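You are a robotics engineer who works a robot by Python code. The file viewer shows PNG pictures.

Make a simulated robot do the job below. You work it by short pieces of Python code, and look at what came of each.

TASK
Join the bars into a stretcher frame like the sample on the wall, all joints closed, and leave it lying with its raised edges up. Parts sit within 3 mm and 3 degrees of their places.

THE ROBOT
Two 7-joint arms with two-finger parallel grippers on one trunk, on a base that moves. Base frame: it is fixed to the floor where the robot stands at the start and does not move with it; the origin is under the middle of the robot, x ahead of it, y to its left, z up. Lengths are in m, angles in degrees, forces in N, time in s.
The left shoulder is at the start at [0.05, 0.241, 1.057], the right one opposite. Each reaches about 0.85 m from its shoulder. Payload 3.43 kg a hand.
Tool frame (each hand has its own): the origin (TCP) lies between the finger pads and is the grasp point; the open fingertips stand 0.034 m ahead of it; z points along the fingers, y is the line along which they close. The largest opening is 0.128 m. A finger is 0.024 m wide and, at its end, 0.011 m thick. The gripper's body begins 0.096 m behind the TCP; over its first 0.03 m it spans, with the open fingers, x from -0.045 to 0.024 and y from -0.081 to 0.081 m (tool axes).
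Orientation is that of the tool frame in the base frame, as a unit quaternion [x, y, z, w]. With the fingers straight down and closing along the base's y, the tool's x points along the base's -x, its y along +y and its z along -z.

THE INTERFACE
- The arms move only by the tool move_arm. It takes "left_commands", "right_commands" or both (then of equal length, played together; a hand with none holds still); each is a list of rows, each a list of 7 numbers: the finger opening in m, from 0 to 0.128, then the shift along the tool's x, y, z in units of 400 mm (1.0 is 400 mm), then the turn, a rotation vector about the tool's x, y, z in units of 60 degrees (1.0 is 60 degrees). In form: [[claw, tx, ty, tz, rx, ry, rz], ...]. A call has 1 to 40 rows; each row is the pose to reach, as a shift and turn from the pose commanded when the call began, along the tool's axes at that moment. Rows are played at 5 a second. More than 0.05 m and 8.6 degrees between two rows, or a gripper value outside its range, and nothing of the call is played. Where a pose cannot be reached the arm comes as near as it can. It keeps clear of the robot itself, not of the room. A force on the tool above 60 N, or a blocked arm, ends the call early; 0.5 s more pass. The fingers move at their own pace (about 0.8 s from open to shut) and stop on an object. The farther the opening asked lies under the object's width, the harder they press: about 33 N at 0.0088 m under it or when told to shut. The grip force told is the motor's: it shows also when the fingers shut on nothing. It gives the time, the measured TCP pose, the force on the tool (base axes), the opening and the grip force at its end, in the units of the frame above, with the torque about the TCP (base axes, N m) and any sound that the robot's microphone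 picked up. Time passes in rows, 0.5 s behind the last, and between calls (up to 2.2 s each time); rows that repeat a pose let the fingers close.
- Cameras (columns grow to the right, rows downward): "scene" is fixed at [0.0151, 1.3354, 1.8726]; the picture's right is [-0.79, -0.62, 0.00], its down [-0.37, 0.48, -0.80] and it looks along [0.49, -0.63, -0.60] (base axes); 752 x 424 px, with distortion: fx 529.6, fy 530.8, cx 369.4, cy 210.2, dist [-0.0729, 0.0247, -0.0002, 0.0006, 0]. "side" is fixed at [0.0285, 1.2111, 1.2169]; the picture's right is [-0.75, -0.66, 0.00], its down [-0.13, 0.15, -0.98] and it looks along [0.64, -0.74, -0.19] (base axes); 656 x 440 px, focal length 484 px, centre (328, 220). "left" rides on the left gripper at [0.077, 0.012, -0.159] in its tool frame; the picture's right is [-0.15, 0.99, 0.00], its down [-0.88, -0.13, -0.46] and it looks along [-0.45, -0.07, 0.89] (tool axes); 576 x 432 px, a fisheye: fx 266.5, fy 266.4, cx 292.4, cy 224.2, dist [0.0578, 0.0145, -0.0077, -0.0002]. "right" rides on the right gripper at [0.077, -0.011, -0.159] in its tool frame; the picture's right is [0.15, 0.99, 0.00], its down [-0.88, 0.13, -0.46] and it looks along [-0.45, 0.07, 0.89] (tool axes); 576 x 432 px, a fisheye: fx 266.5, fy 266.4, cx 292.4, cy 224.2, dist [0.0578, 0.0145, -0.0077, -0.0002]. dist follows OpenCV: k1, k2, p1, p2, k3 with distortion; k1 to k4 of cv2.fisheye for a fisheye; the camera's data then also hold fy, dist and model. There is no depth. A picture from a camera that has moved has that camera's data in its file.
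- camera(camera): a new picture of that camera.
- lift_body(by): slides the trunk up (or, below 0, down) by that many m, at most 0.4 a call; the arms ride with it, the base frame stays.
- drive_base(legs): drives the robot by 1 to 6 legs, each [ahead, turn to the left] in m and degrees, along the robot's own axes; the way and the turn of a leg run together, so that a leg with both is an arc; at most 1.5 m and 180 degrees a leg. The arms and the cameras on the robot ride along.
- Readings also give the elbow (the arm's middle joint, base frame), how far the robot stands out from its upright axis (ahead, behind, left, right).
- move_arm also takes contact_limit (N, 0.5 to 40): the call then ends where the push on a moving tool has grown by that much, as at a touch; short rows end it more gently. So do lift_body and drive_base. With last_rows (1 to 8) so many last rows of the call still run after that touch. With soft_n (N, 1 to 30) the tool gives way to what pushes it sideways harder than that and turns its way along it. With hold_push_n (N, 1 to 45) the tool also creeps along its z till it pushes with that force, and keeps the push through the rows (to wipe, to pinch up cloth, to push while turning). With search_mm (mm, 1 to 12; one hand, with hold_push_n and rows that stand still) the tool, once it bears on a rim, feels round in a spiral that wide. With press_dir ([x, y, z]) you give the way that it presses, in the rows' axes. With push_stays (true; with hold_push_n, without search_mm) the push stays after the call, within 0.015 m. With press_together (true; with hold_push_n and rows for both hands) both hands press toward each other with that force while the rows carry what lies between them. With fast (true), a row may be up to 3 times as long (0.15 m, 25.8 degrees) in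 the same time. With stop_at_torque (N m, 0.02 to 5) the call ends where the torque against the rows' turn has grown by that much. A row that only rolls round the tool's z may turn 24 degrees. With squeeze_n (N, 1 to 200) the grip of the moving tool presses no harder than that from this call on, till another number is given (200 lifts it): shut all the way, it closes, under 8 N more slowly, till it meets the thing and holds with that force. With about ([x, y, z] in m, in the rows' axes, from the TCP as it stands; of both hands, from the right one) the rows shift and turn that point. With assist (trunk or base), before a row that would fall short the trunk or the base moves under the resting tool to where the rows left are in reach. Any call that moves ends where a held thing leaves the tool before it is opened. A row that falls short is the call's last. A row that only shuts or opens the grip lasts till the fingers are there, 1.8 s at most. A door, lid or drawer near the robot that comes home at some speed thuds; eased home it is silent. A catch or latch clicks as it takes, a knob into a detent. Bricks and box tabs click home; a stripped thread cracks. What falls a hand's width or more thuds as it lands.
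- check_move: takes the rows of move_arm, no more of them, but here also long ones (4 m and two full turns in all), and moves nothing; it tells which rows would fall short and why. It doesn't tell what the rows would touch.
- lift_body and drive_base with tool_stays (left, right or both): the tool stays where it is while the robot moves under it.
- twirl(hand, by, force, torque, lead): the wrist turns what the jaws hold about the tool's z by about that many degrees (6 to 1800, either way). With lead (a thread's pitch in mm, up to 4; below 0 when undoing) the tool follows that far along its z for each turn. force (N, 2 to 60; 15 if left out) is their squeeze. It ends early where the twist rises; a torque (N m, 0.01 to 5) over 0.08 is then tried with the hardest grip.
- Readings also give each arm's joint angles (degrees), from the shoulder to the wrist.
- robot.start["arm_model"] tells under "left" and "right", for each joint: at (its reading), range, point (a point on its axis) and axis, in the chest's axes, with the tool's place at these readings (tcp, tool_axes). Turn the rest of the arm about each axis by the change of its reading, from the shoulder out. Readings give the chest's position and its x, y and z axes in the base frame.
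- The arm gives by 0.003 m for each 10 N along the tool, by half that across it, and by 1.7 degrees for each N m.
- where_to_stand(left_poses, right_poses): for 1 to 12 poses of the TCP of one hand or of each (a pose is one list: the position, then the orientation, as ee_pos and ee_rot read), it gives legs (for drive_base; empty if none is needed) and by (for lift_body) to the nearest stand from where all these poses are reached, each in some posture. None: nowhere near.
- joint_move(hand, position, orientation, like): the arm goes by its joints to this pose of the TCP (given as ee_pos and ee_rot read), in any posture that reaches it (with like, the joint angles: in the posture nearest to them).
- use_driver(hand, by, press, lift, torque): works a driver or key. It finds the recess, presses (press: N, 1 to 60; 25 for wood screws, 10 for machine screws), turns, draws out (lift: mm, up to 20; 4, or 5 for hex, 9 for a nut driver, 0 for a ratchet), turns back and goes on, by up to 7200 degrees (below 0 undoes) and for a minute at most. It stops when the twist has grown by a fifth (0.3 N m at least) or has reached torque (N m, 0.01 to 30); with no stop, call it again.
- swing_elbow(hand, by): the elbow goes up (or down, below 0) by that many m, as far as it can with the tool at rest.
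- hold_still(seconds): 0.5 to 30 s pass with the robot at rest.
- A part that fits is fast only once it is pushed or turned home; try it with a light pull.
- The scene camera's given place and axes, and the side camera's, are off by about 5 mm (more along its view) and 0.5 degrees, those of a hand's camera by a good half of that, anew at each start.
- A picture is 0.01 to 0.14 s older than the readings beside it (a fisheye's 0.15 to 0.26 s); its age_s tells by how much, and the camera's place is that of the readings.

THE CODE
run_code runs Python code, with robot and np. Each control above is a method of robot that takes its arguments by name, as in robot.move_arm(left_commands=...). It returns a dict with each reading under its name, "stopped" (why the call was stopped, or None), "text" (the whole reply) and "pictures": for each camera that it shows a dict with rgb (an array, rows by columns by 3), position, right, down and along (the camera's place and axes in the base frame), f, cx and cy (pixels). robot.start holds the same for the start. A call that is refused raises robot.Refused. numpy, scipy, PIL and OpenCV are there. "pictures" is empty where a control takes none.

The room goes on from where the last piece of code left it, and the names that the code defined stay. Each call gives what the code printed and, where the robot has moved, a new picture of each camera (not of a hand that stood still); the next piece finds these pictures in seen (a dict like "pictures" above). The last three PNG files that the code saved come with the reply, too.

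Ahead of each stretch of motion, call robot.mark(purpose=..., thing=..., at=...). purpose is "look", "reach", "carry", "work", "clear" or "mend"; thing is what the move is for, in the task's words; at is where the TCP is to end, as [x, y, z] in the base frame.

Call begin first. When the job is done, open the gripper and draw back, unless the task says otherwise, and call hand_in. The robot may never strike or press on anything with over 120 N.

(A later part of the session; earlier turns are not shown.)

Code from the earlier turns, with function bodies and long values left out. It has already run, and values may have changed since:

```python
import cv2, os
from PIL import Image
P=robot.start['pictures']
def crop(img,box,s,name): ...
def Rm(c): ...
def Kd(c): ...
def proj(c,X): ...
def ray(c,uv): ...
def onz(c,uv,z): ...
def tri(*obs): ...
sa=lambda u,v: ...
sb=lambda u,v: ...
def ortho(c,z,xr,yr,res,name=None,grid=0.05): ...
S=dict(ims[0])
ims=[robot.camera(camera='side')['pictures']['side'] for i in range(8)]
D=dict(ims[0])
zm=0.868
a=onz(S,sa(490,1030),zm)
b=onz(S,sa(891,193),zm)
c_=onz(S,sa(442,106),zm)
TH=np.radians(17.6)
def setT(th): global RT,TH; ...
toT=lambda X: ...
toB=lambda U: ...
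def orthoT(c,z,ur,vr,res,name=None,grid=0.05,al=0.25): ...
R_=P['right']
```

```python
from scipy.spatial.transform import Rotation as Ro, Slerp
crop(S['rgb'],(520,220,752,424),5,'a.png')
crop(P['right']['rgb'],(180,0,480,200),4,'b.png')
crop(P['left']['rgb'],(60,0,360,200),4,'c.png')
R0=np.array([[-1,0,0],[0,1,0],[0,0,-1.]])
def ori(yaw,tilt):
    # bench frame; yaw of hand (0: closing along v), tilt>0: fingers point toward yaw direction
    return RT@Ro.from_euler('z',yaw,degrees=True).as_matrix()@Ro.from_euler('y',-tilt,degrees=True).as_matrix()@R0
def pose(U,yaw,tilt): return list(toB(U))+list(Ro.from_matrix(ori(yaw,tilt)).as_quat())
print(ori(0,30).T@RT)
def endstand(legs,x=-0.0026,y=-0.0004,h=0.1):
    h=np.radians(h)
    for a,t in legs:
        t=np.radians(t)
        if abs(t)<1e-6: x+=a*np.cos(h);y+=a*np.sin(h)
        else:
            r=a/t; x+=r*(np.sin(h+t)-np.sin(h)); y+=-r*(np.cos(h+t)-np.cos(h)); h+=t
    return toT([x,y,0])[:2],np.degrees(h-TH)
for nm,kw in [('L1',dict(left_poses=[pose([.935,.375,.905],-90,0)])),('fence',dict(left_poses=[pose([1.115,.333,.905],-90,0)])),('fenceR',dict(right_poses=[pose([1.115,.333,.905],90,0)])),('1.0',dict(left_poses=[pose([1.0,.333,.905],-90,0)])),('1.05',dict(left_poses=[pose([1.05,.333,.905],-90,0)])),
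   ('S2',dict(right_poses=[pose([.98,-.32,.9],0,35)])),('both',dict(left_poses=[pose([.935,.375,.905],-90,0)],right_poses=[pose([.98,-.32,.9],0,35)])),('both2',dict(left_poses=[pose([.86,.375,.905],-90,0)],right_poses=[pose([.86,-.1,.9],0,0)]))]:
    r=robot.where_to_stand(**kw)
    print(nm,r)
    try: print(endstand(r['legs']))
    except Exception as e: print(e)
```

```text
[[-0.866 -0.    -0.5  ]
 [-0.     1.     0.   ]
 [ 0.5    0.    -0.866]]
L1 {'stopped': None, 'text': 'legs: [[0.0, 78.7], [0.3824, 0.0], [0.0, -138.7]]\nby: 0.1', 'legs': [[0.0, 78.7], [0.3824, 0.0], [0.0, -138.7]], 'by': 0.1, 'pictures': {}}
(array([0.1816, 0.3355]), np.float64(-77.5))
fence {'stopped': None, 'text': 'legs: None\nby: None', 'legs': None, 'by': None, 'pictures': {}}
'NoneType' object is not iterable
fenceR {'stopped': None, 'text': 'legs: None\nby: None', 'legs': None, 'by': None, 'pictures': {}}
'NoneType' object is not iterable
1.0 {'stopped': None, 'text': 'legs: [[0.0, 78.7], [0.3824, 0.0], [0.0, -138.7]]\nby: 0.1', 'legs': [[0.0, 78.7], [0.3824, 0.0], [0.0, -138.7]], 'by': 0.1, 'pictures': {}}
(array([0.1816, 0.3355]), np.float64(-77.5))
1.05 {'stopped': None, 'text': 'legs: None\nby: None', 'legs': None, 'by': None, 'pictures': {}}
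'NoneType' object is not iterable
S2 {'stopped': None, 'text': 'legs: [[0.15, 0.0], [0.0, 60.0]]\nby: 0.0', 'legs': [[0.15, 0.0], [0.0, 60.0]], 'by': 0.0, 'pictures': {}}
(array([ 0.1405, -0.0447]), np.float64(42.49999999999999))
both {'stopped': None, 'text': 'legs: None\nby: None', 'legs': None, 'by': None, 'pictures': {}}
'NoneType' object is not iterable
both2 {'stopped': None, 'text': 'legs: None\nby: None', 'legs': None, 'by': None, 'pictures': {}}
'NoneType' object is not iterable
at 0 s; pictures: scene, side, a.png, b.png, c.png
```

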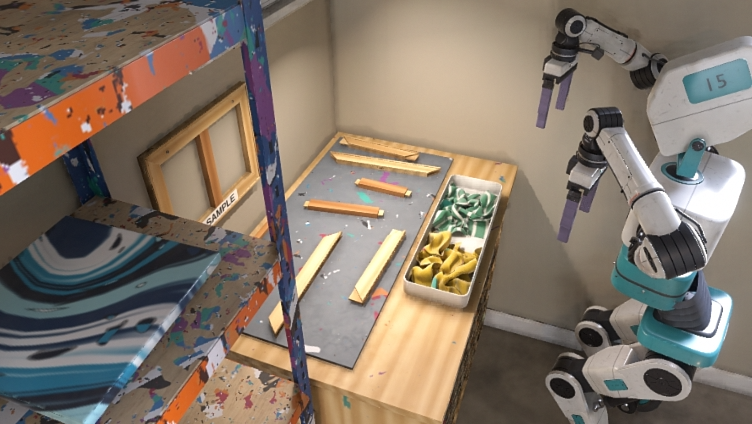

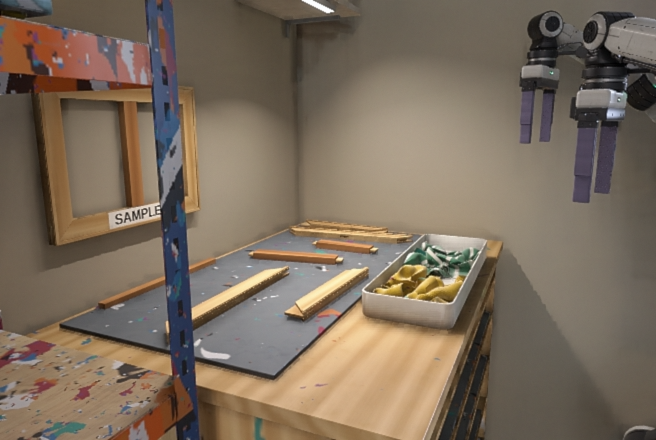

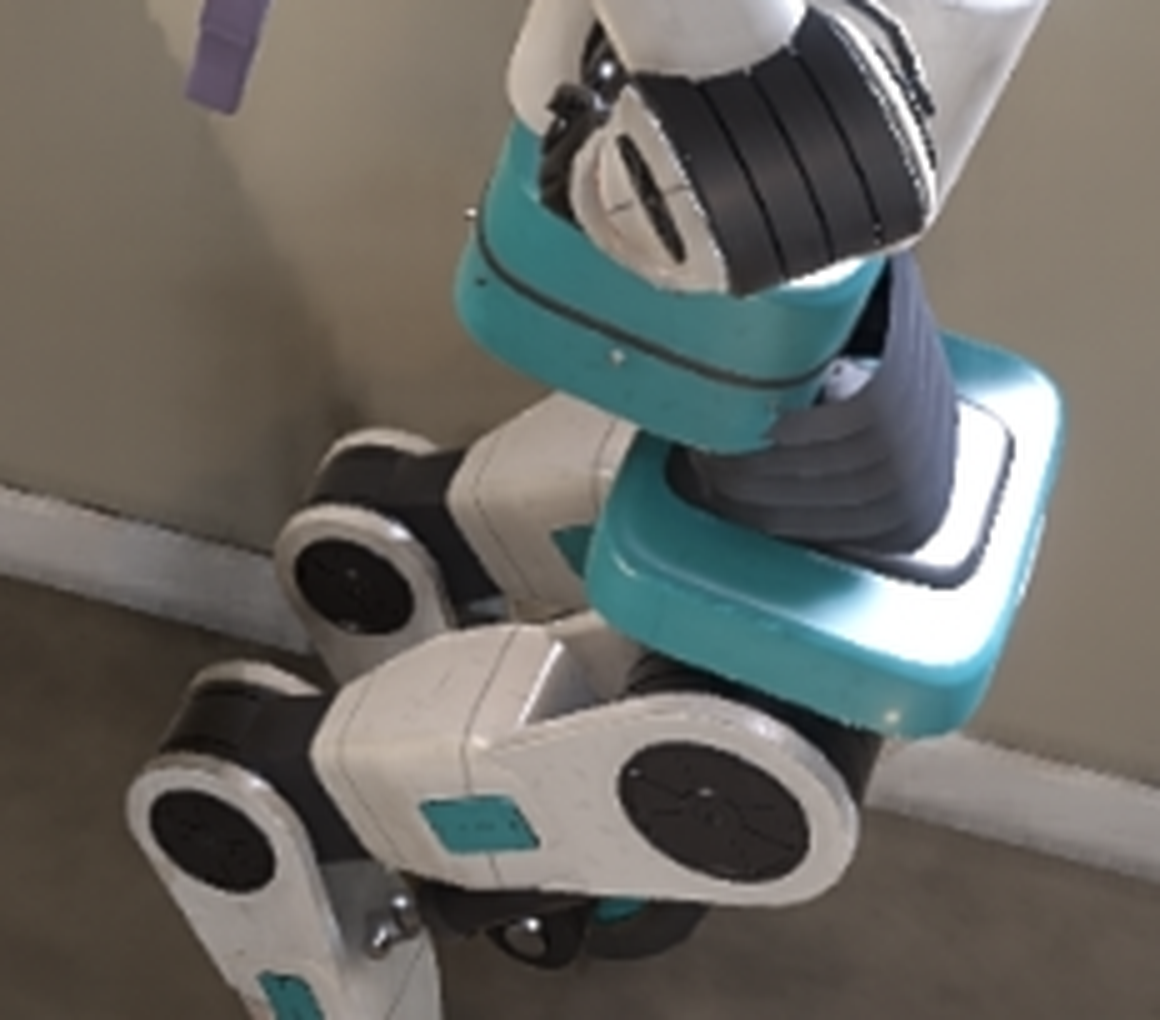

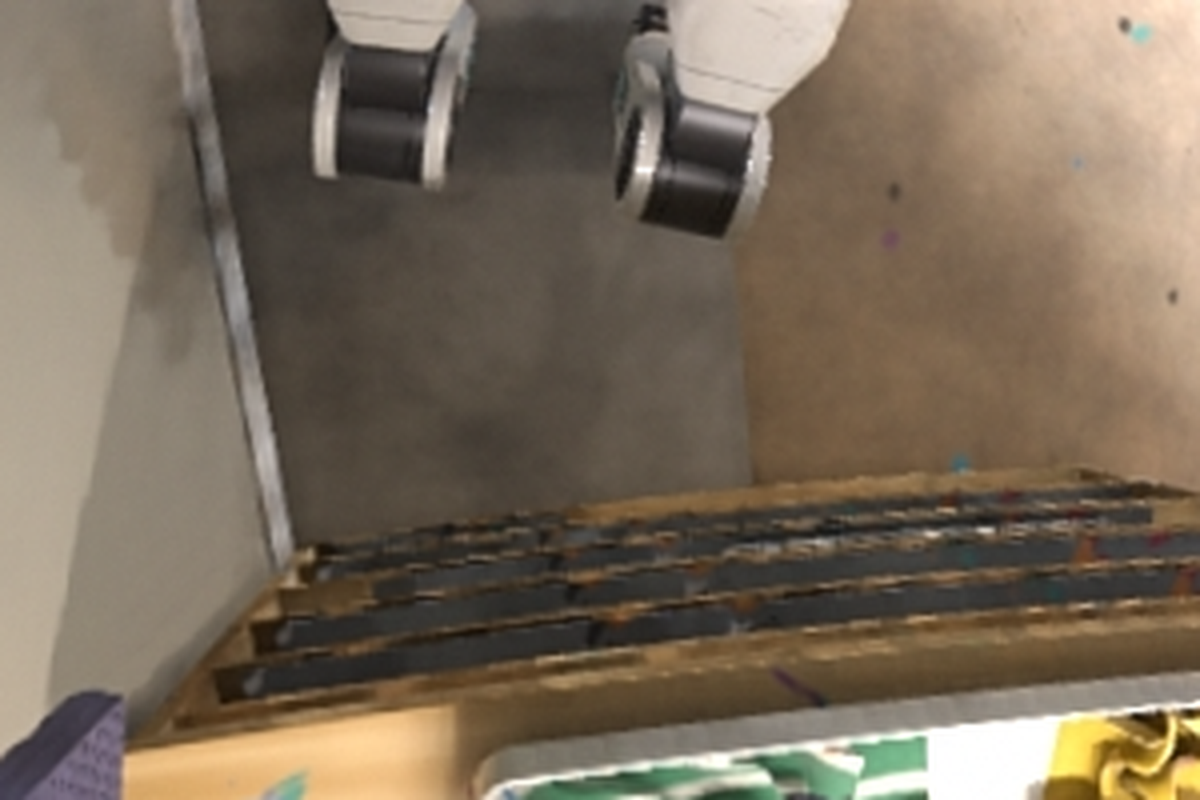

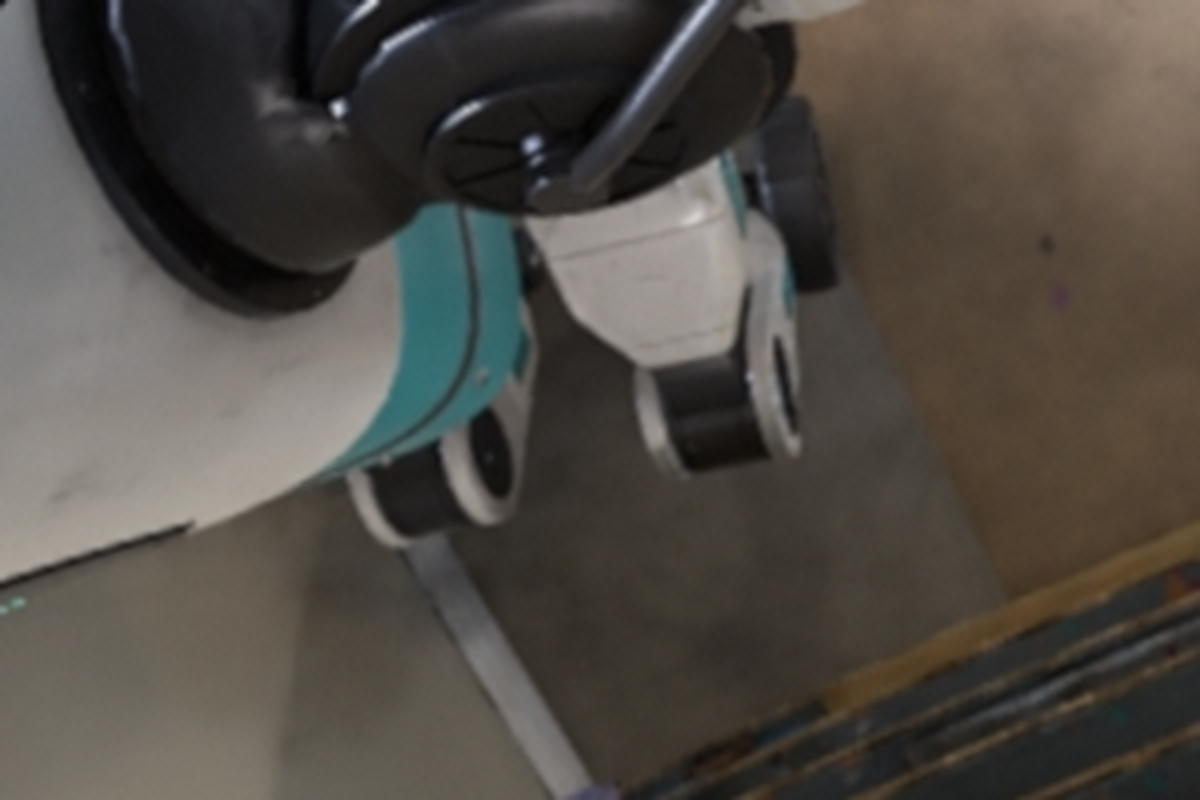

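```python
L_=P['left']
ka=lambda u,v:(520+(u+.5)/5-.5,220+(v+.5)/5-.5)
kb=lambda u,v:(180+(u+.5)/4-.5,(v+.5)/4-.5)
kc=lambda u,v:(60+(u+.5)/4-.5,(v+.5)/4-.5)
print('L knee outer disc',tri((S,ka(213,838)),(L_,kc(785,385))))
print('R knee inner disc',tri((S,ka(353,585)),(L_,kc(490,450))))
print('knee front',tri((R_,kb(680,232)),(L_,kc(728,470))))
print('wheel',onz(L_,kc(835,280),0.1),onz(L_,kc(805,100),0.1),onz(L_,kc(830,190),0.2))
print('chest bolt',tri((S,ka(470,212)),(L_,kc(385,458))))
print('chest bolt2',tri((S,ka(481,282)),(L_,kc(484,375))))
print('bench foot',toT(onz(R_,kb(300,550),0)),toT(onz(R_,kb(1075,465),0)),toT(onz(L_,kc(1000,600),0)),toT(onz(L_,(399,113),0)))
print('bench top edge',toT(onz(R_,kb(135,748),.862)),toT(onz(R_,kb(450,705),.862)),toT(onz(L_,(541,147),.862)),toT(onz(L_,(440,190),.862)))
print('rack post',toT(tri((S,(245,15)),(D,(150,45)))[0]),tri((S,(245,15)),(D,(150,45)))[1])
for uvS,uvD in [((278,245),(150,45)),((297,385),(175,378))]:
    r=tri((S,uvS),(D,uvD)); print('rack',toT(r[0]),r[1])
# wall shelf: at right wall v=-0.42
def onplane(c,uv,ax,val):
    o=toT(c['position']); d=toT(ray(c,uv)); return o+d*(val-o[ax])/d[ax]
print('wall shelf',onplane(D,(359,15),1,-0.42),onplane(D,(287,21),0,1.18))
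print('sample',[onplane(D,uv,0,1.165) for uv in [(56,245),(199,209),(193,88),(41,93)]])
print('sample in',[onplane(D,uv,0,1.165) for uv in [(73,217),(60,99),(180,105)]])
```

```text
L knee outer disc (array([0.1346, 0.1985, 0.4426]), [array([0.6, 0.3]), array([0.2, 0.6])])
R knee inner disc (array([ 0.1347, -0.0332,  0.4641]), [array([0.5, 0.2]), array([0.2, 0.4])])
knee front (array([0.1933, 0.1325, 0.381 ]), [array([-0.2, -0.6]), array([0.4, 0.5])])
wheel [0.0247 0.2244 0.1   ] [-0.1691  0.2241  0.1   ] [-0.0511  0.2404  0.2   ]
chest bolt (array([0.1364, 0.1128, 0.9124]), [array([0.2, 0.1]), array([0.1, 0.2])])
chest bolt2 (array([0.1161, 0.1534, 0.9037]), [array([-0.2,  0. ]), array([-0.2, -0.4])])
bench foot [ 0.504  -0.3695  0.    ] [0.5131 0.67   0.    ] [0.5006 0.2097 0.    ] [0.5115 0.6825 0.    ]
bench top edge [ 0.4764 -0.3325  0.862 ] [ 0.4819 -0.1729  0.862 ] [0.4912 0.6732 0.862 ] [0.4838 0.4215 0.862 ]
rack post [1.2557 0.1205 1.4333] [array([-23. ,  11.6]), array([25.8, -8.4])]
rack [0.7919 0.7083 1.303 ] [array([-2.5,  1. ]), array([ 4.1, -0.5])]
rack [0.7997 0.6974 0.8969] [array([-1.3,  0.7]), array([ 2.4, -0.9])]
wall shelf [ 0.9637 -0.42    1.5633] [ 1.18   -0.3319  1.5461]
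sample [array([1.165 , 0.5753, 1.0075]), array([1.165 , 0.1791, 1.0087]), array([1.165 , 0.1778, 1.3018]), array([1.165 , 0.5716, 1.2681])]
sample in [array([1.165 , 0.5358, 1.051 ]), array([1.165 , 0.5372, 1.2599]), array([1.165 , 0.2275, 1.2605])]
at 0 s; pictures: none, as the robot has not moved
```

```python
from scipy.optimize import least_squares
AM=robot.start['arm_model']
def fk(h,q,pts=False):
    m=AM[h]; R=np.eye(3); t=np.zeros(3); out=[]
    for i in range(7):
        p=np.array(m['point'][i]); a=np.array(m['axis'][i]); a=a/np.linalg.norm(a)
        out.append(R@p+t)
        Ri=Ro.from_rotvec(a*np.radians(q[i]-m['at'][i])).as_matrix()
        t=R@(p-Ri@p)+t; R=R@Ri
    T=R@np.array(m['tcp'])+t; RR=R@np.array(m['tool_axes']).T
    return (T,RR,out) if pts else (T,RR)
for h in ['left','right']:
    for e in [2,10,20,30,45]:
        T,RR,o=fk(h,[90,0,0,e,0,0,0],True); print(h,e,np.linalg.norm(o[5]-o[1]),T,RR[:,0],RR[:,2])
def ik(h,U,Rb,stand,q0,w=1e-4):
    # stand: u,v,heading(bench),chest z
    Rs=RT@Ro.from_euler('z',stand[2],degrees=True).as_matrix(); ps=toB([stand[0],stand[1],stand[3]])
    p=Rs.T@(toB(U)-ps); Rr=Rs.T@Rb
    lo,hi=np.array(AM[h]['range']).T
    def f(q):
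        T,RR=fk(h,q); return np.r_[(T-p)*100,Ro.from_matrix(RR@Rr.T).as_rotvec()*30,(q-np.array(q0))*w]
    r=least_squares(f,np.clip(q0,lo+1,hi-1),bounds=(lo,hi))
    wr=p-Rr[:,2]*0.236-np.array(AM[h]['point'][1])
    return np.round(r.x),round(float(np.linalg.norm(r.fun[:6])),2),round(float(np.linalg.norm(wr)),3)
Z180=Ro.from_euler('z',180,degrees=True).as_matrix()
st=(0.305,0.25,0,1.14)
qL=robot.start['left_joint angles'];qR=robot.start['right_joint angles']
for nm,U,Rb in [('L1 y90',[.935,.375,.905],ori(90,0)),('L1 y180',[.935,.375,.93],ori(180,0)),('L1 y-90',[.935,.333,.905],ori(-90,0)),('push',[1.07,.333,.9],ori(0,45)@Z180),('S1 pick',[.77,.26,.9],ori(90,20)@Z180),('S1 put',[.988,.513,.9],ori(0,20)@Z180)]:
    print(nm,ik('left',U,Rb,st,qL),ik('left',U,Rb,st,[80,10,0,30,0,80,0]))
for nm,U,Rb in [('B pick',[.955,.062,.9],ori(9,40)@Z180),('B put',[.97,.333,.9],ori(0,40)@Z180),('S2 pick',[.96,-.32,.9],ori(-4,40)@Z180),('S2 put',[.97,.153,.9],ori(0,40)@Z180),('L2 pick',[.93,-.23,.9],ori(5,10)@Z180),('L2 pre',[.81,.333,.9],ori(-90,10)@Z180),('L2 put',[.857,.333,.9],ori(-90,10)@Z180)]:
    print(nm,ik('right',U,Rb,st,qR),ik('right',U,Rb,st,[80,10,0,30,0,80,0]),ik('right',U,Rb@Z180,st,qR))
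```

```text
left 2 0.6105919167187072 [0.8964 0.2413 0.0185] [ 0.0348 -0.0001 -0.9994] [0.9994 0.0002 0.0348]
left 10 0.6111509566595748 [0.8913 0.2413 0.0932] [ 0.1735 -0.0001 -0.9848] [0.9848 0.0002 0.1735]
left 20 0.6076648684803636 [0.8706 0.2413 0.1844] [ 0.3419 -0.0001 -0.9397] [0.9397 0.0002 0.3419]
left 30 0.5995553396459612 [0.8343 0.2413 0.2705] [ 0.4999 -0.0001 -0.8661] [0.8661 0.0002 0.4999]
left 45 0.5788667384386823 [0.7533 0.2413 0.3847] [ 0.707  -0.     -0.7072] [0.7072 0.0002 0.707 ]
right 2 0.6106262582850067 [ 0.8964 -0.2412  0.0186] [ 0.035  -0.0001 -0.9994] [ 0.9994 -0.      0.035 ]
right 10 0.6111844652808412 [ 0.8914 -0.2412  0.0933] [ 0.1737 -0.0001 -0.9848] [ 0.9848 -0.      0.1737]
right 20 0.6076971276468465 [ 0.8706 -0.2412  0.1844] [ 0.3421 -0.0001 -0.9397] [ 0.9397 -0.      0.3421]
right 30 0.5995861273050845 [ 0.8342 -0.2412  0.2706] [ 0.5001 -0.0001 -0.866 ] [ 0.866  -0.      0.5001]
right 45 0.578894929738817 [ 0.7532 -0.2412  0.3847] [ 0.7072 -0.0001 -0.7071] [0.7071 0.     0.7072]
L1 y90 (array([-66., 147.,  57.,  85., -68.,  61., -47.]), 11.05, 0.592) (array([ 90.,   7., -89.,  37., -91.,  91., -60.]), 0.0, 0.592)
L1 y180 (array([-66., 147.,  60.,  84., -69.,  65.,  43.]), 10.57, 0.592) (array([ 92.,   7., -88.,  36., -91.,  93.,  30.]), 0.0, 0.592)
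L1 y-90 (array([ -66.,  147.,   54.,  111., -106.,   49., -172.]), 19.65, 0.601) (array([ 78., -23.,  31.,  28., 144., 102.,  97.]), 0.0, 0.601)
push (array([ -66.,  147.,   50.,   92., -121.,   32.,   81.]), 14.89, 0.575) (array([  77.,    7.,  -78.,   47., -139.,   56.,   50.]), 0.0, 0.575)
S1 pick (array([ -66.,  147.,   68.,  124.,  -91.,   74., -172.]), 18.35, 0.519) (array([ 46., -23., -26.,  62., 164., 115., 116.]), 10.35, 0.519)
S1 put (array([-66., 147.,  45.,  75., -72.,  46.,  34.]), 4.22, 0.553) (array([  80.,   30.,  -74.,   58., -112.,   77.,   27.]), 0.0, 0.553)
B pick (array([ 112.,   28., -147.,   74.,  145.,  -17.,  172.]), 8.69, 0.455) (array([  56.,   34.,  -51.,   91., -141.,   74.,   35.]), 0.0, 0.455) (array([ 102.,   37., -119.,   91.,   62.,  -43.,   63.]), 0.0, 0.455)
B put (array([  83.,  -20., -147.,    2.,  159.,  -45.,  172.]), 16.25, 0.569) (array([  83.,  -10.,  -91.,   51., -132.,   68.,   70.]), 0.0, 0.569) (array([ 104.,  -18., -134.,   51.,   90.,  -48.,   79.]), 0.0, 0.569)
S2 pick (array([  91.,   64., -104.,   63.,   90.,  -38., -172.]), 1.82, 0.557) (array([  61.,   58.,  -49.,   56., -108.,   54.,   -5.]), 0.0, 0.557) (array([ 100.,   60., -122.,   56.,  113.,  -34.,   -7.]), 0.0, 0.557)
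S2 put (array([ 108.,   16., -147.,   66.,  159.,  -13.,  172.]), 13.39, 0.489) (array([  67.,   20.,  -67.,   81., -147.,   77.,   55.]), 0.0, 0.489) (array([ 104.,   17., -122.,   81.,   64.,  -50.,   81.]), 0.0, 0.489)
L2 pick (array([ 107.,   37., -146.,   40.,  138.,  -65.,  164.]), 0.0, 0.587) (array([  83.,   43.,  -73.,   40., -101.,   84.,  -10.]), 0.0, 0.587) (array([ 101.,   41., -124.,   40.,  118.,  -70.,  -12.]), 0.0, 0.587)
L2 pre (array([ 101.,  -21., -118.,   42.,  116.,  -86.,  -32.]), 0.0, 0.583) (array([ 38., -23., -31.,  79., 164., 115., 119.]), 11.72, 0.583) (array([ 105.,  -23., -127.,   42.,  127.,  -82.,  146.]), 0.0, 0.583)
L2 put (array([ 89., -23., -90.,  26.,  83., -95., -41.]), 1.39, 0.621) (array([ 44., -23., -26.,  72., 164., 115., 115.]), 12.08, 0.621) (array([ 89., -23., -90.,  26.,  83., -95., 139.]), 1.38, 0.621)
at 0 s; pictures: none, as the robot has not moved
```

```python
def armT(h,q,stand):
    Rs=RT@Ro.from_euler('z',stand[2],degrees=True).as_matrix(); ps=toB([stand[0],stand[1],stand[3]])
    T,RR,o=fk(h,q,True)
    return toT(Rs@T+ps),toT(Rs@o[5]+ps),toT(Rs@o[3]+ps)
st=(0.305,0.25,0,1.15)
qg=ik('left',[.90,.375,1.03],ori(90,0),st,[90,7,-89,37,-91,91,-60]);print(qg)
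for s in np.linspace(0,1,9): print(armT('left',np.array(qL)*(1-s)+s*qg[0],st))
st2=(0.305,0.25,10,1.15)
for nm,U,Rb in [('B pick',[.94,.062,.9],ori(9,25)@Z180),('B put',[.97,.333,.9],ori(0,25)@Z180),('S2 pick',[.96,-.32,.9],ori(-4,30)@Z180),('S2 put',[.97,.153,.9],ori(0,30)@Z180),('L2 pick',[.92,-.23,.9],ori(5,0)@Z180),('L2 pre',[.80,.343,.9],ori(-90,0)@Z180),('L2 put',[.857,.343,.9],ori(-90,0)@Z180)]:
    print(nm,ik('right',U,Rb,st2,[90,0,-95,50,-100,85,50]))
for nm,U,Rb in [('S1 pick',[.77,.24,.9],ori(90,22)@Z180),('S1 put',[.968,.513,.9],ori(0,22)@Z180)]:
    print(nm,ik('left',U,Rb,st2,[100,0,-105,50,-100,85,0]))
def sim(legs):
    x,y,h=-0.0026,-0.0004,np.radians(0.1)
    for a,t in legs:
        for i in range(200):
            h+=np.radians(t)/400; x+=a/200*np.cos(h); y+=a/200*np.sin(h); h+=np.radians(t)/400
            if i%40==39: yield toT([x,y,0])[:2],h-TH
def f(p):
    e,hd=endstand([[p[0],p[1]],[p[2],17.5-p[1]]]); return [e[0]-0.30,e[1]-0.25,(p[0]-0.12)]
p=least_squares(f,[0.1,85,0.33]).x; legs=[[p[0],p[1]],[p[2],17.5-p[1]]]; print(legs)
for e,h in sim(legs):
    R2=np.array([[np.cos(h),-np.sin(h)],[np.sin(h),np.cos(h)]])
    print(e,round(np.degrees(h)),'rear',e+R2@[-.28,-.24],'knee',e+R2@[.16,-.2],'Rhand',e+R2@[.49,-.03],'Lelb',e+R2@[0,.55])
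```

```text
(array([100.,  13., -85.,  50., -87., 101., -52.]), 0.0, 0.569)
(array([0.5356, 0.5435, 1.2138]), array([0.5354, 0.5437, 1.4498]), array([0.3196, 0.7272, 1.3489]))
(array([0.5759, 0.6007, 1.2164]), array([0.5447, 0.6668, 1.4408]), array([0.3153, 0.7718, 1.2772]))
(array([0.6226, 0.6451, 1.1882]), array([0.5756, 0.7618, 1.3879]), array([0.3399, 0.7966, 1.2044]))
(array([0.6808, 0.6544, 1.1396]), array([0.6369, 0.8054, 1.3156]), array([0.3903, 0.7997, 1.1437]))
(array([0.7445, 0.621 , 1.0881]), array([0.7202, 0.7889, 1.2522]), array([0.4578, 0.7809, 1.1056]))
(array([0.8008, 0.5547, 1.047 ]), array([0.8045, 0.7186, 1.2167]), array([0.5302, 0.7419, 1.0957]))
(array([0.8422, 0.478 , 1.0208]), array([0.8687, 0.6127, 1.2127]), array([0.5943, 0.6858, 1.1137]))
(array([0.8728, 0.4144, 1.0122]), array([0.9009, 0.4931, 1.233 ]), array([0.6388, 0.6174, 1.1535]))
(array([0.9033, 0.3754, 1.0313]), array([0.9009, 0.3779, 1.2673]), array([0.6565, 0.5416, 1.2049]))
B pick (array([  88.,   52.,  -94.,   93., -109.,   67.,   47.]), 0.0, 0.448)
B put (array([  89.,    1.,  -96.,   51., -109.,   72.,   64.]), 0.0, 0.569)
S2 pick (array([ 82.,  74., -88.,  55., -86.,  54.,  -5.]), 0.0, 0.559)
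S2 put (array([  88.,   35.,  -95.,   85., -119.,   70.,   66.]), 0.0, 0.477)
L2 pick (array([ 88.,  57., -90.,  44., -90.,  88.,  -8.]), 0.0, 0.581)
L2 pre (array([ 88.,   7., -89.,  72., -92.,  90., 165.]), 0.0, 0.517)
L2 put (array([ 88.,   1., -89.,  54., -92.,  90., 152.]), 0.0, 0.562)
S1 pick (array([  85.,  -23.,  -90.,   49., -105.,  108.,  150.]), 0.1, 0.574)
S1 put (array([ 90.,  16., -97.,  51., -96.,  65.,  27.]), 0.0, 0.568)
[[np.float64(0.12), np.float64(101.20163000199999)], [np.float64(0.3154668594265665), np.float64(-83.70163000199999)]]
[ 0.0211 -0.0027] 3 rear [-0.2471 -0.2558] knee [ 0.1905 -0.1948] Rhand [ 0.512  -0.0092] Lelb [-0.0052  0.5467]
[0.0444 0.0027] 23 rear [-0.1197 -0.3276] knee [ 0.2697 -0.119 ] Rhand [0.5072 0.1663] Lelb [-0.1704  0.509 ]
[0.0644 0.0157] 43 rear [ 0.0247 -0.3509] knee [ 0.3179 -0.0205] Rhand [0.442  0.3294] Lelb [-0.3123  0.4165]
[0.0786 0.0348] 63 rear [ 0.1682 -0.3229] knee [0.329  0.0886] Rhand [0.3244 0.4598] Lelb [-0.4134  0.2806]
[0.0854 0.0577] 84 rear [ 0.2932 -0.2469] knee [0.3017 0.1948] Rhand [0.1689 0.5415] Lelb [-0.4613  0.1181]
[0.1013 0.1186] 67 rear [ 0.2126 -0.233 ] knee [0.3479 0.1875] Rhand [0.3206 0.5577] Lelb [-0.4049  0.3338]
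[0.134  0.1722] 50 rear [ 0.1393 -0.1965] knee [0.3901 0.1672] Rhand [0.4706 0.5296] Lelb [-0.2886  0.5241]
[0.1809 0.2142] 33 rear [ 0.0797 -0.1405] knee [0.4247 0.1356] Rhand [0.6061 0.4595] Lelb [-0.1225  0.6729]
[0.2378 0.2408] 17 rear [ 0.0388 -0.0696] knee [0.4486 0.0954] Rhand [0.7157 0.3533] Lelb [0.0794 0.7675]
[0.3  0.25] 0 rear [0.02 0.01] knee [0.46 0.05] Rhand [0.79 0.22] Lelb [0.3 0.8]
at 0 s; pictures: none, as the robot has not moved
```

```python
LOG=[]
def show(r):
    global last
    last=r; LOG.append(r)
    print('t',r['time_s'],'stopped:',r['stopped'])
    for h in ['left','right']:
        if h+'_ee_pos' in r:
            Rr=RT.T@Ro.from_quat(r[h+'_ee_rot']).as_matrix()
            print(h,'U',toT(r[h+'_ee_pos']),'y',Rr[:,1],'z',Rr[:,2],'F',toT(r[h+'_wrist_force']).round(1),'T',toT(r[h+'_ft_torque']).round(2),'w',r[h+'_width'],r[h+'_grasp_force'],'q',r[h+'_joint angles'],'elb',toT(r[h+'_elbow']).round(3))
    b=r['robot x, y, heading']; print('base',toT([b[0],b[1],0])[:2],round(b[2]-np.degrees(TH),2),'chest',toT(r['chest position']),'out',r['stands out'])
    ex=[l for l in r['text'].split('\n') if not l.startswith(('left_','right_','time_s','trunk','robot x','stands','chest'))]
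    if ex: print(ex)
robot.mark(purpose='reach',thing='first long bar',at=[float(x) for x in toB([.935,.375,.905])])
show(robot.lift_body(by=0.09))
Rl=RT.T@ori(90,0)
show(robot.joint_move(hand='left',position=[0.54,0.15,1.07],orientation=[float(x) for x in Ro.from_matrix(Rl).as_quat()],like=[105,22,-85,62,-85,105,-50]))
```

```text
t 1.7 stopped: None
left U [0.3086 0.2099 1.2104] y [0.3024 0.9532 0.    ] z [ 0.0019 -0.0006 -1.    ] F [-0.1  0.3 -0.1] T [ 0.   -0.02 -0.04] w 0.1279 0.1 q [15.0, 128.4, 32.2, 116.9, -31.7, 106.3, -137.4] elb [0.156 0.451 1.347]
right U [ 0.4107 -0.1599  1.2881] y [0.3024 0.9532 0.002 ] z [ 0.0025  0.0013 -1.    ] F [-0.8 -0.6 -0.4] T [-0.    0.02 -0.02] w 0.1283 0.1 q [140.8, -1.2, -107.4, 43.2, 138.6, -115.0, 47.6] elb [ 0.172 -0.283  1.383]
base [-0.0026  0.0004] -17.5 chest [0.0002 0.0015 1.1473] out [0.487, 0.28, 0.552, 0.295]
t 6.0 stopped: None
left U [ 0.5606 -0.02    1.0694] y [-0.954   0.2997  0.0014] z [-0.0009  0.0018 -1.    ] F [0.4 0.5 0.3] T [ 0.05 -0.01  0.01] w 0.1279 0.1 q [109.5, 24.2, -92.6, 69.7, -75.1, 101.2, -43.2] elb [0.417 0.236 1.243]
right U [ 0.4106 -0.1602  1.2895] y [0.3005 0.9538 0.002 ] z [ 0.0025  0.0013 -1.    ] F [0.7 0.1 1.2] T [0.01 0.03 0.05] w 0.1283 0.1 q [140.4, -1.2, -106.3, 42.7, 137.6, -115.6, 47.8] elb [ 0.175 -0.28   1.381]
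base [-0.0026  0.0004] -17.5 chest [0.0002 0.0005 1.1463] out [0.621, 0.28, 0.414, 0.295]
at 6 s; pictures: scene, right, left, side
```

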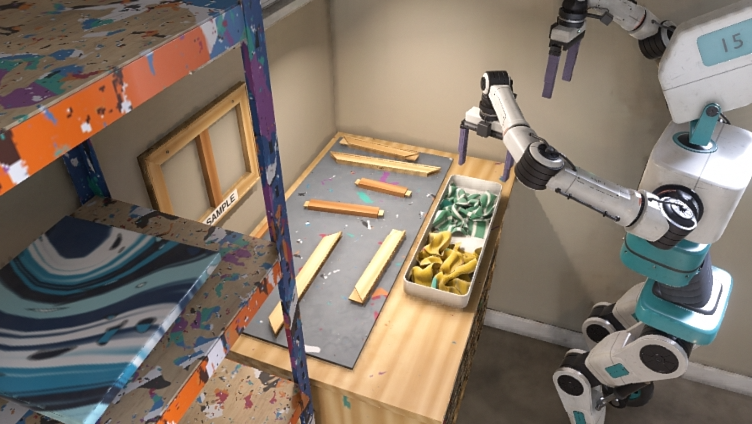

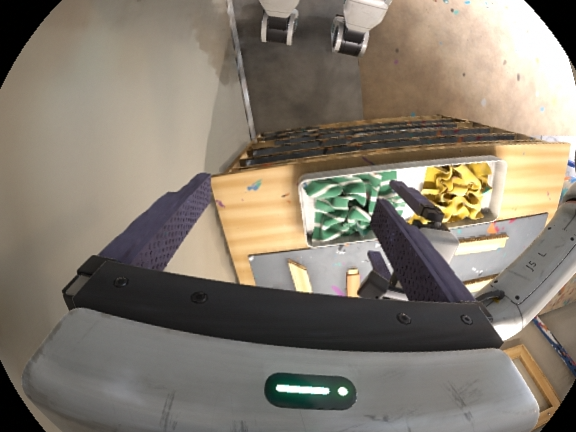

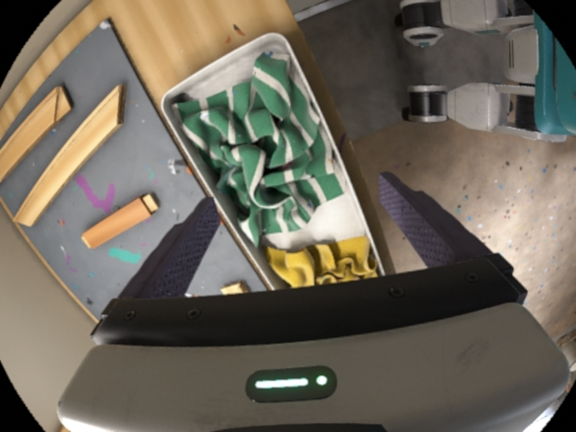

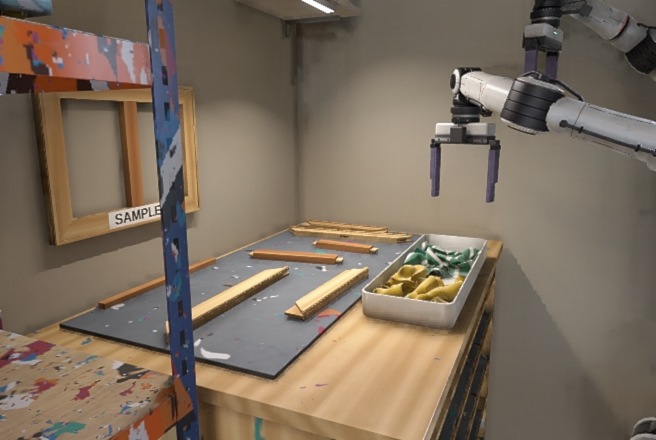

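```python
VIEWS={}
def snap(cam,name=None,n=4):
    ims=[robot.camera(camera=cam)['pictures'][cam] for i in range(n)]
    c=dict(ims[-1]); c['rgb']=np.mean([i['rgb'] for i in ims],0).round().astype(np.uint8); c['cam']=cam
    if cam in('left','right'): c['ee']=(np.array(last[cam+'_ee_pos']),Ro.from_quat(last[cam+'_ee_rot']).as_matrix(),last[cam+'_width'])
    if name: VIEWS[name]=c
    return c
l1=snap('left','l1'); r1=snap('right','r1'); s1=seen['scene']
print('knee L front',tri((r1,(348,55)),(l1,(408,103))),tri((r1,(277,43)),(l1,(400,14))))
print('disc',tri((s1,(572,388)),(l1,(427,122))),tri((s1,(598,331)),(l1,(424,38))))
print('skirt',[toT(onz(r1,p,0)) for p in [(235,30),(245,90),(254,135)]],toT(onz(l1,(300,24),0)),toT(onz(l1,(350,4),0)))
print('wall edge',[toT(onz(l1,p,.862)) for p in [(5,70),(40,38),(85,5)]],[toT(onz(r1,p,.862)) for p in [(217,212),(238,283)]])
orthoT(l1,0.886,(0.45,1.25),(-0.5,0.15),0.001,'a.png',0.05)
crop(l1['rgb'],(280,0,576,160),4,'b.png');crop(r1['rgb'],(180,0,480,200),4,'c.png')
```

```text
knee L front (array([0.1806, 0.1297, 0.4229]), [array([-1.4,  0.3]), array([0.8, 1.5])]) (array([ 0.1884, -0.1291,  0.4435]), [array([-2.5,  1.5]), array([2.4, 2.7])])
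disc (array([0.1173, 0.1818, 0.4338]), [array([-2.6,  0.4]), array([ 2.2, -1.2])]) (array([ 0.1287, -0.0688,  0.4607]), [array([-2.3,  0.7]), array([ 2.2, -1.6])])
skirt [array([-0.0611, -0.3763,  0.    ]), array([ 0.2584, -0.3842,  0.    ]), array([ 0.5029, -0.3844,  0.    ])] [ 0.3582 -0.3626  0.    ] [ 0.1233 -0.3612  0.    ]
wall edge [array([ 0.9326, -0.4183,  0.862 ]), array([ 0.8251, -0.3963,  0.862 ]), array([ 0.7233, -0.374 ,  0.862 ])] [array([ 0.5683, -0.375 ,  0.862 ]), array([ 0.794 , -0.3809,  0.862 ])]
at 6 s; pictures: a.png, b.png, c.png
```

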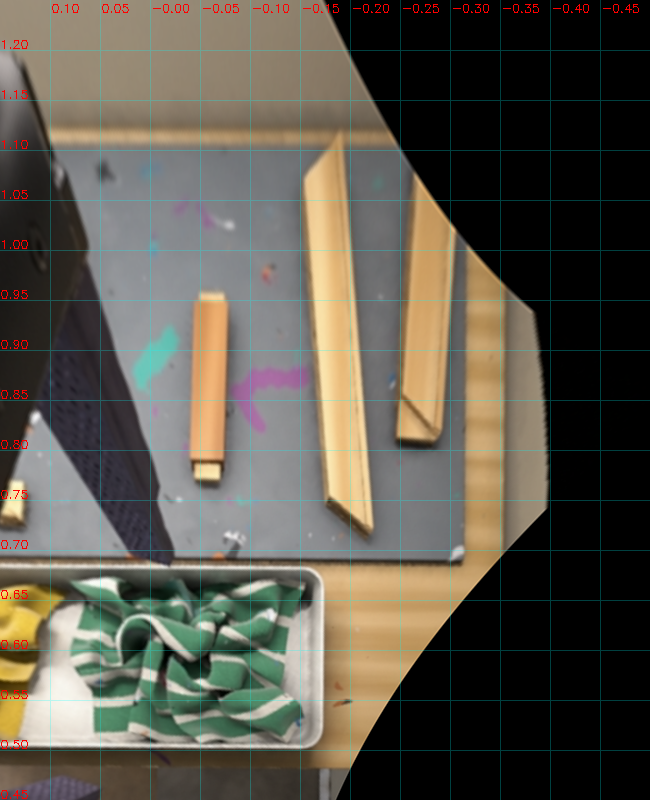

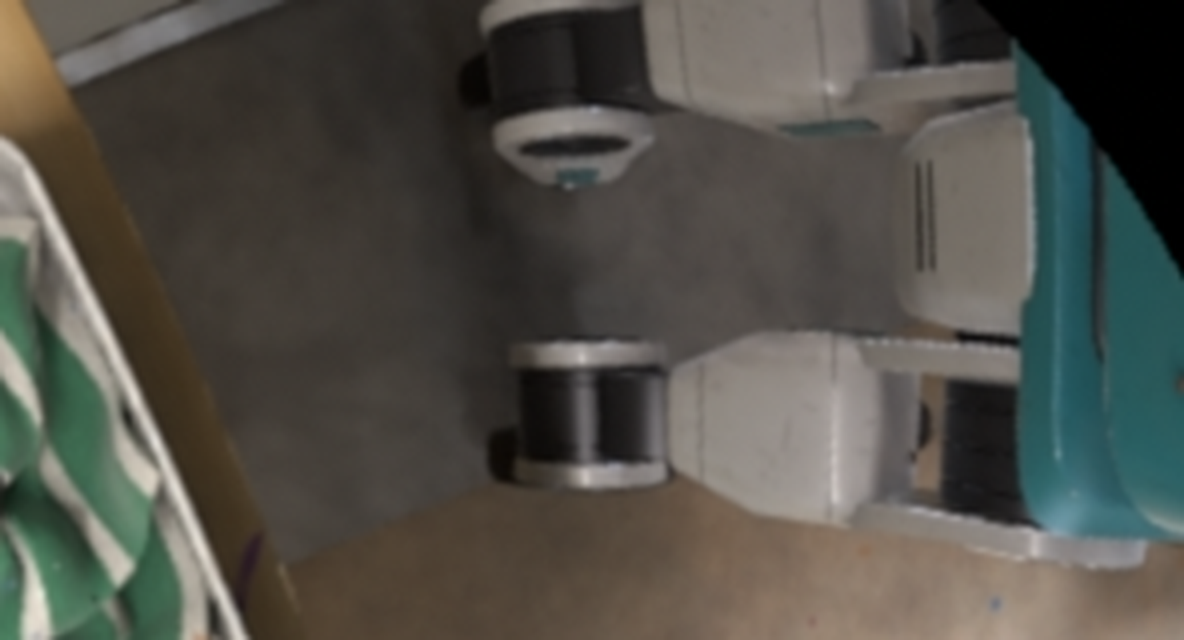

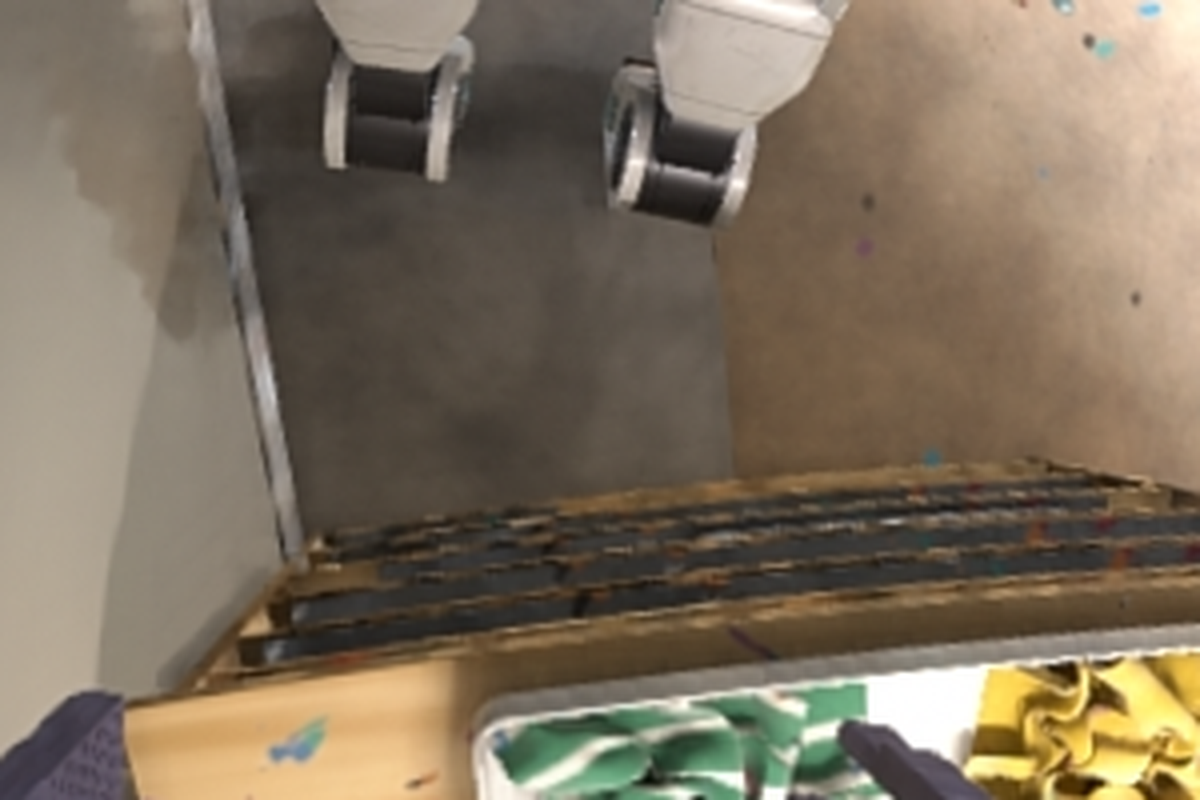

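```python
a=orthoT(S,0.868,(0.45,1.2),(-0.45,0.75),0.001,'a.png',0.05)
b=orthoT(P['right'],0.868,(0.45,1.2),(-0.45,0.75),0.001,'b.png',0.05)
c=orthoT(D,0.868,(0.45,1.2),(-0.45,0.75),0.001,'c.png',0.05)
```

```text
at 6 s; pictures: a.png, b.png, c.png
```

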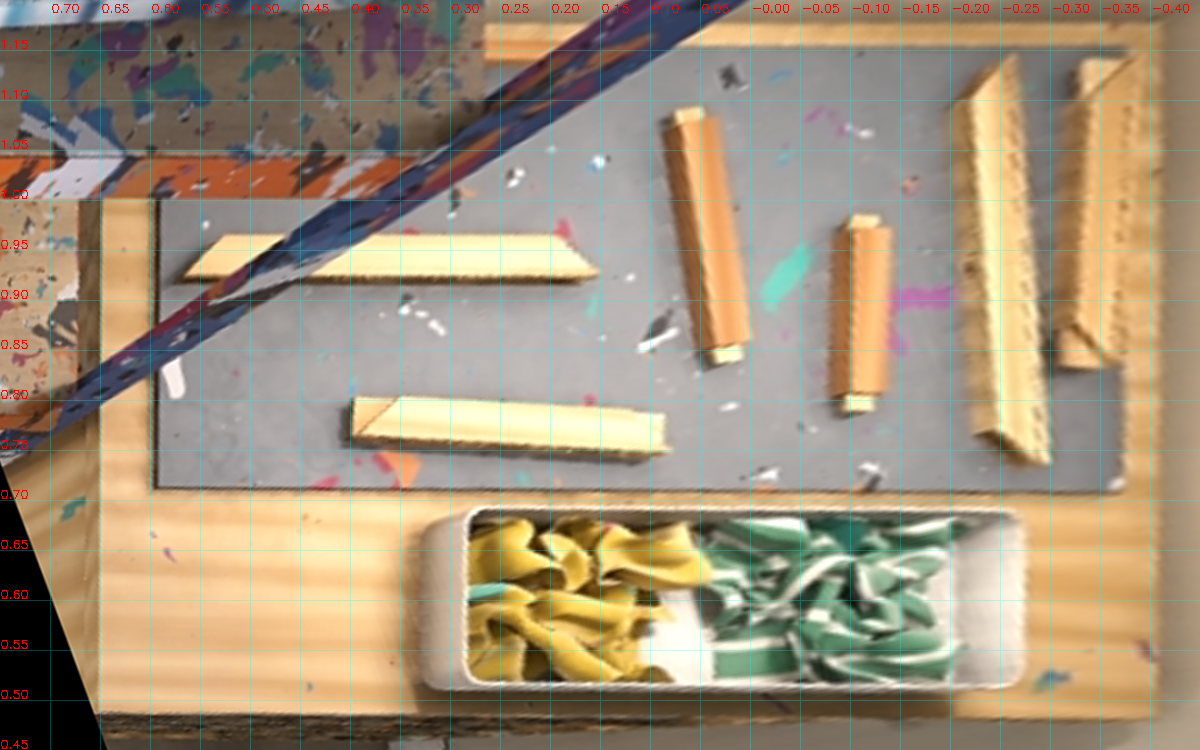

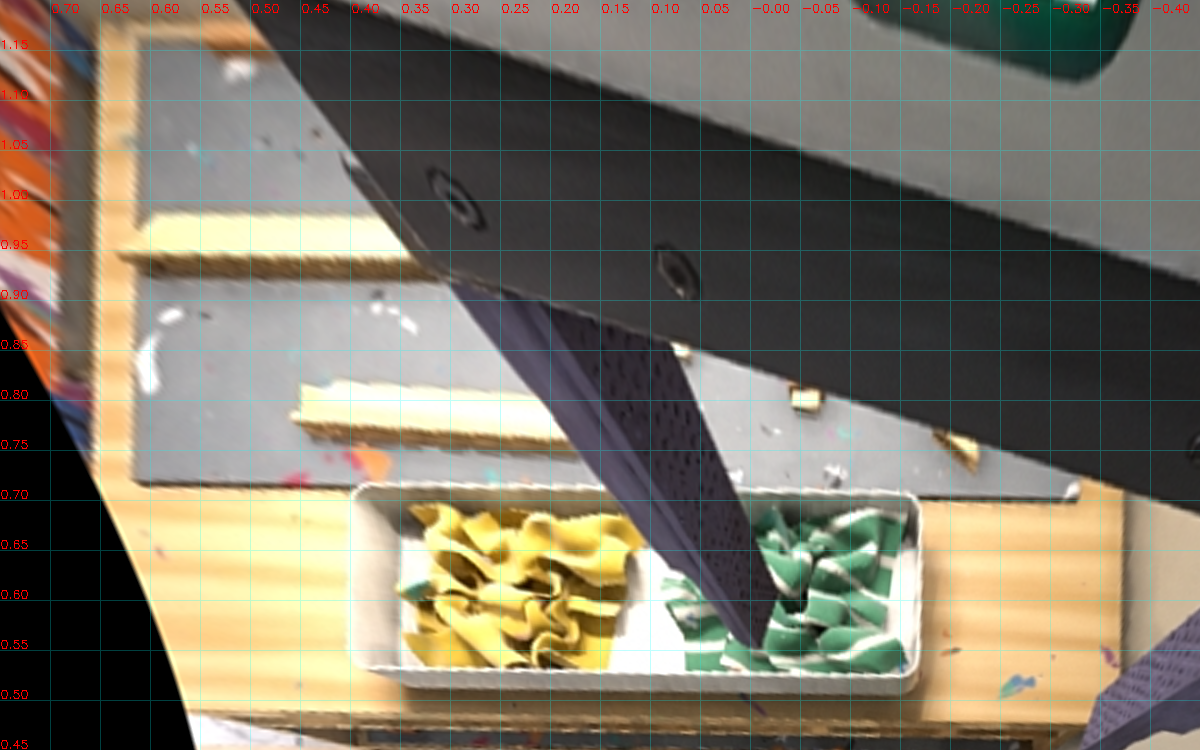

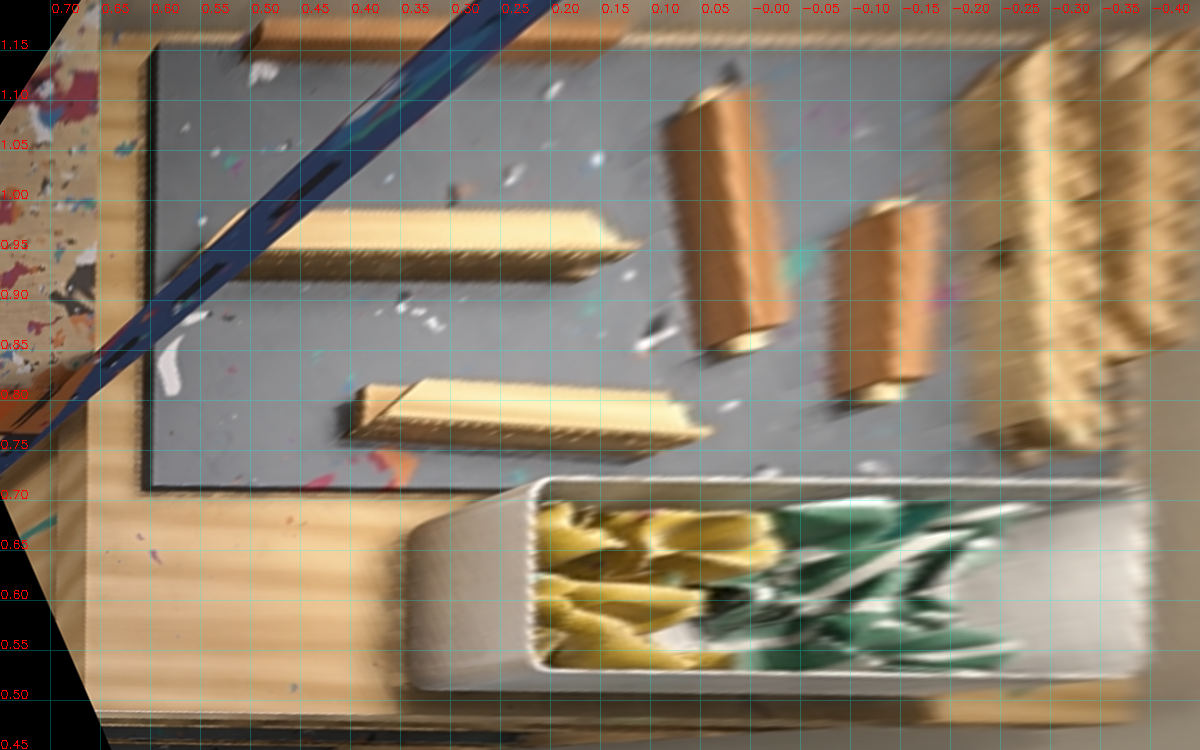

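```python
S['cam']='scene';D['cam']='side';r0=dict(P['right']);r0['cam']='right'
def opx(c,col,row,z=0.868,u1=1.2,v1=0.75,res=0.001): return proj(c,toB([u1-row*res,v1-col*res,z]))[0]
ol=lambda col,row:opx(l1,col,row,0.886,1.25,0.15)
OBS=[ # mat points
 [(S,opx(S,1116,484)),(r0,opx(r0,1072,490)),(l1,ol(457,553))],
 [(S,opx(S,871,472)),(r0,opx(r0,835,473)),(l1,ol(235,538)),(D,opx(D,873,467))],
 [(S,opx(S,326,483)),(r0,opx(r0,297,480)),(D,opx(D,320,481))],
 [(S,opx(S,403,467)),(r0,opx(r0,374,463)),(D,opx(D,399,465))],
 [(S,opx(S,437,326)),(r0,opx(r0,409,324)),(D,opx(D,435,323))],
 [(S,opx(S,159,486)),(r0,opx(r0,134,481)),(D,opx(D,152,485))],
 [(r0,opx(r0,240,70)),(D,opx(D,263,72))],
 [(S,opx(S,785,277)),(l1,ol(155,357))],
 [(S,opx(S,910,185)),(l1,ol(267,273))],
 [(S,opx(S,866,133)),(l1,ol(229,225))],
 [(S,opx(S,729,76)),(l1,ol(105,170)),(D,opx(D,731,73))],
 [(S,opx(S,599,161)),(D,opx(D,597,159))],[(S,opx(S,630,277)),(D,opx(D,629,275))],[(S,opx(S,729,407)),(D,opx(D,729,406))],[(S,opx(S,206,224)),(D,opx(D,203,220))]]
def adj(c,p):
    c=dict(c); R=Rm(c); c['position']=c['position']+R.T@p[:3]; R2=Ro.from_rotvec(p[3:]).as_matrix().T@R
    c['right'],c['down'],c['along']=R2; return c
CAMS=['scene','side','left','right']
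def BA(OBS,extra=None,zfix=None):
    n=len(OBS)
    x0=np.r_[np.zeros(24),0.878,np.concatenate([onz(o[0][0],o[0][1],0.878)[:2] for o in OBS])]
    def f(x):
        cal={k:x[6*i:6*i+6] for i,k in enumerate(CAMS)}; r=[]; cache={}
        for k in CAMS:
            s=1 if k in('scene','side') else 0.6
            r+=list(cal[k][:3]/(0.005*s*np.array([1,1,1.6])))+list(cal[k][3:]/np.radians(0.5*s))
        for j,o in enumerate(OBS):
            X=np.r_[x[25+2*j:27+2*j],x[24]]
            for c,uv in o:
                if id(c) not in cache: cache[id(c)]=adj(c,cal[c['cam']])
                r+=list((proj(cache[id(c)],X)[0]-uv)/0.4)
        if extra: r+=list(extra(cal))
        if zfix: r.append((x[24]-zfix)/0.0004)
        return np.array(r)
    r=least_squares(f,x0,loss='soft_l1',x_scale=0.005)
    cov=np.linalg.inv(r.jac.T@r.jac)
    print('z',r.x[24],np.sqrt(cov[24,24]),'rms',np.sqrt(np.mean(r.fun[24:]**2))*0.4)
    return {k:r.x[6*i:6*i+6] for i,k in enumerate(CAMS)},r.x[24],r
CAL,ZM,_=BA(OBS)
for k in CAMS: print(k,CAL[k][:3],np.degrees(CAL[k][3:]))
C=lambda c:adj(c,CAL[c['cam']])
orthoT(C(S),ZM+0.018,(0.45,1.2),(-0.45,0.75),0.001,'a.png',0.05)
orthoT(C(D),ZM,(0.45,1.2),(-0.45,0.75),0.001,'b.png',0.05);
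```

```text
z 0.8701051691743222 0.0036454319602161086 rms 0.16622538614753796
scene [-0.002   0.0006  0.003 ] [-0.6245  0.0178  0.2835]
side [ 0.0002 -0.0012 -0.0026] [-0.3797 -0.0558  0.0616]
left [ 0.0002  0.0006 -0.0021] [ 0.0522 -0.0399  0.0062]
right [-0.0006 -0.0008  0.002 ] [ 0.1352  0.0349 -0.2429]
at 6 s; pictures: a.png, b.png
```

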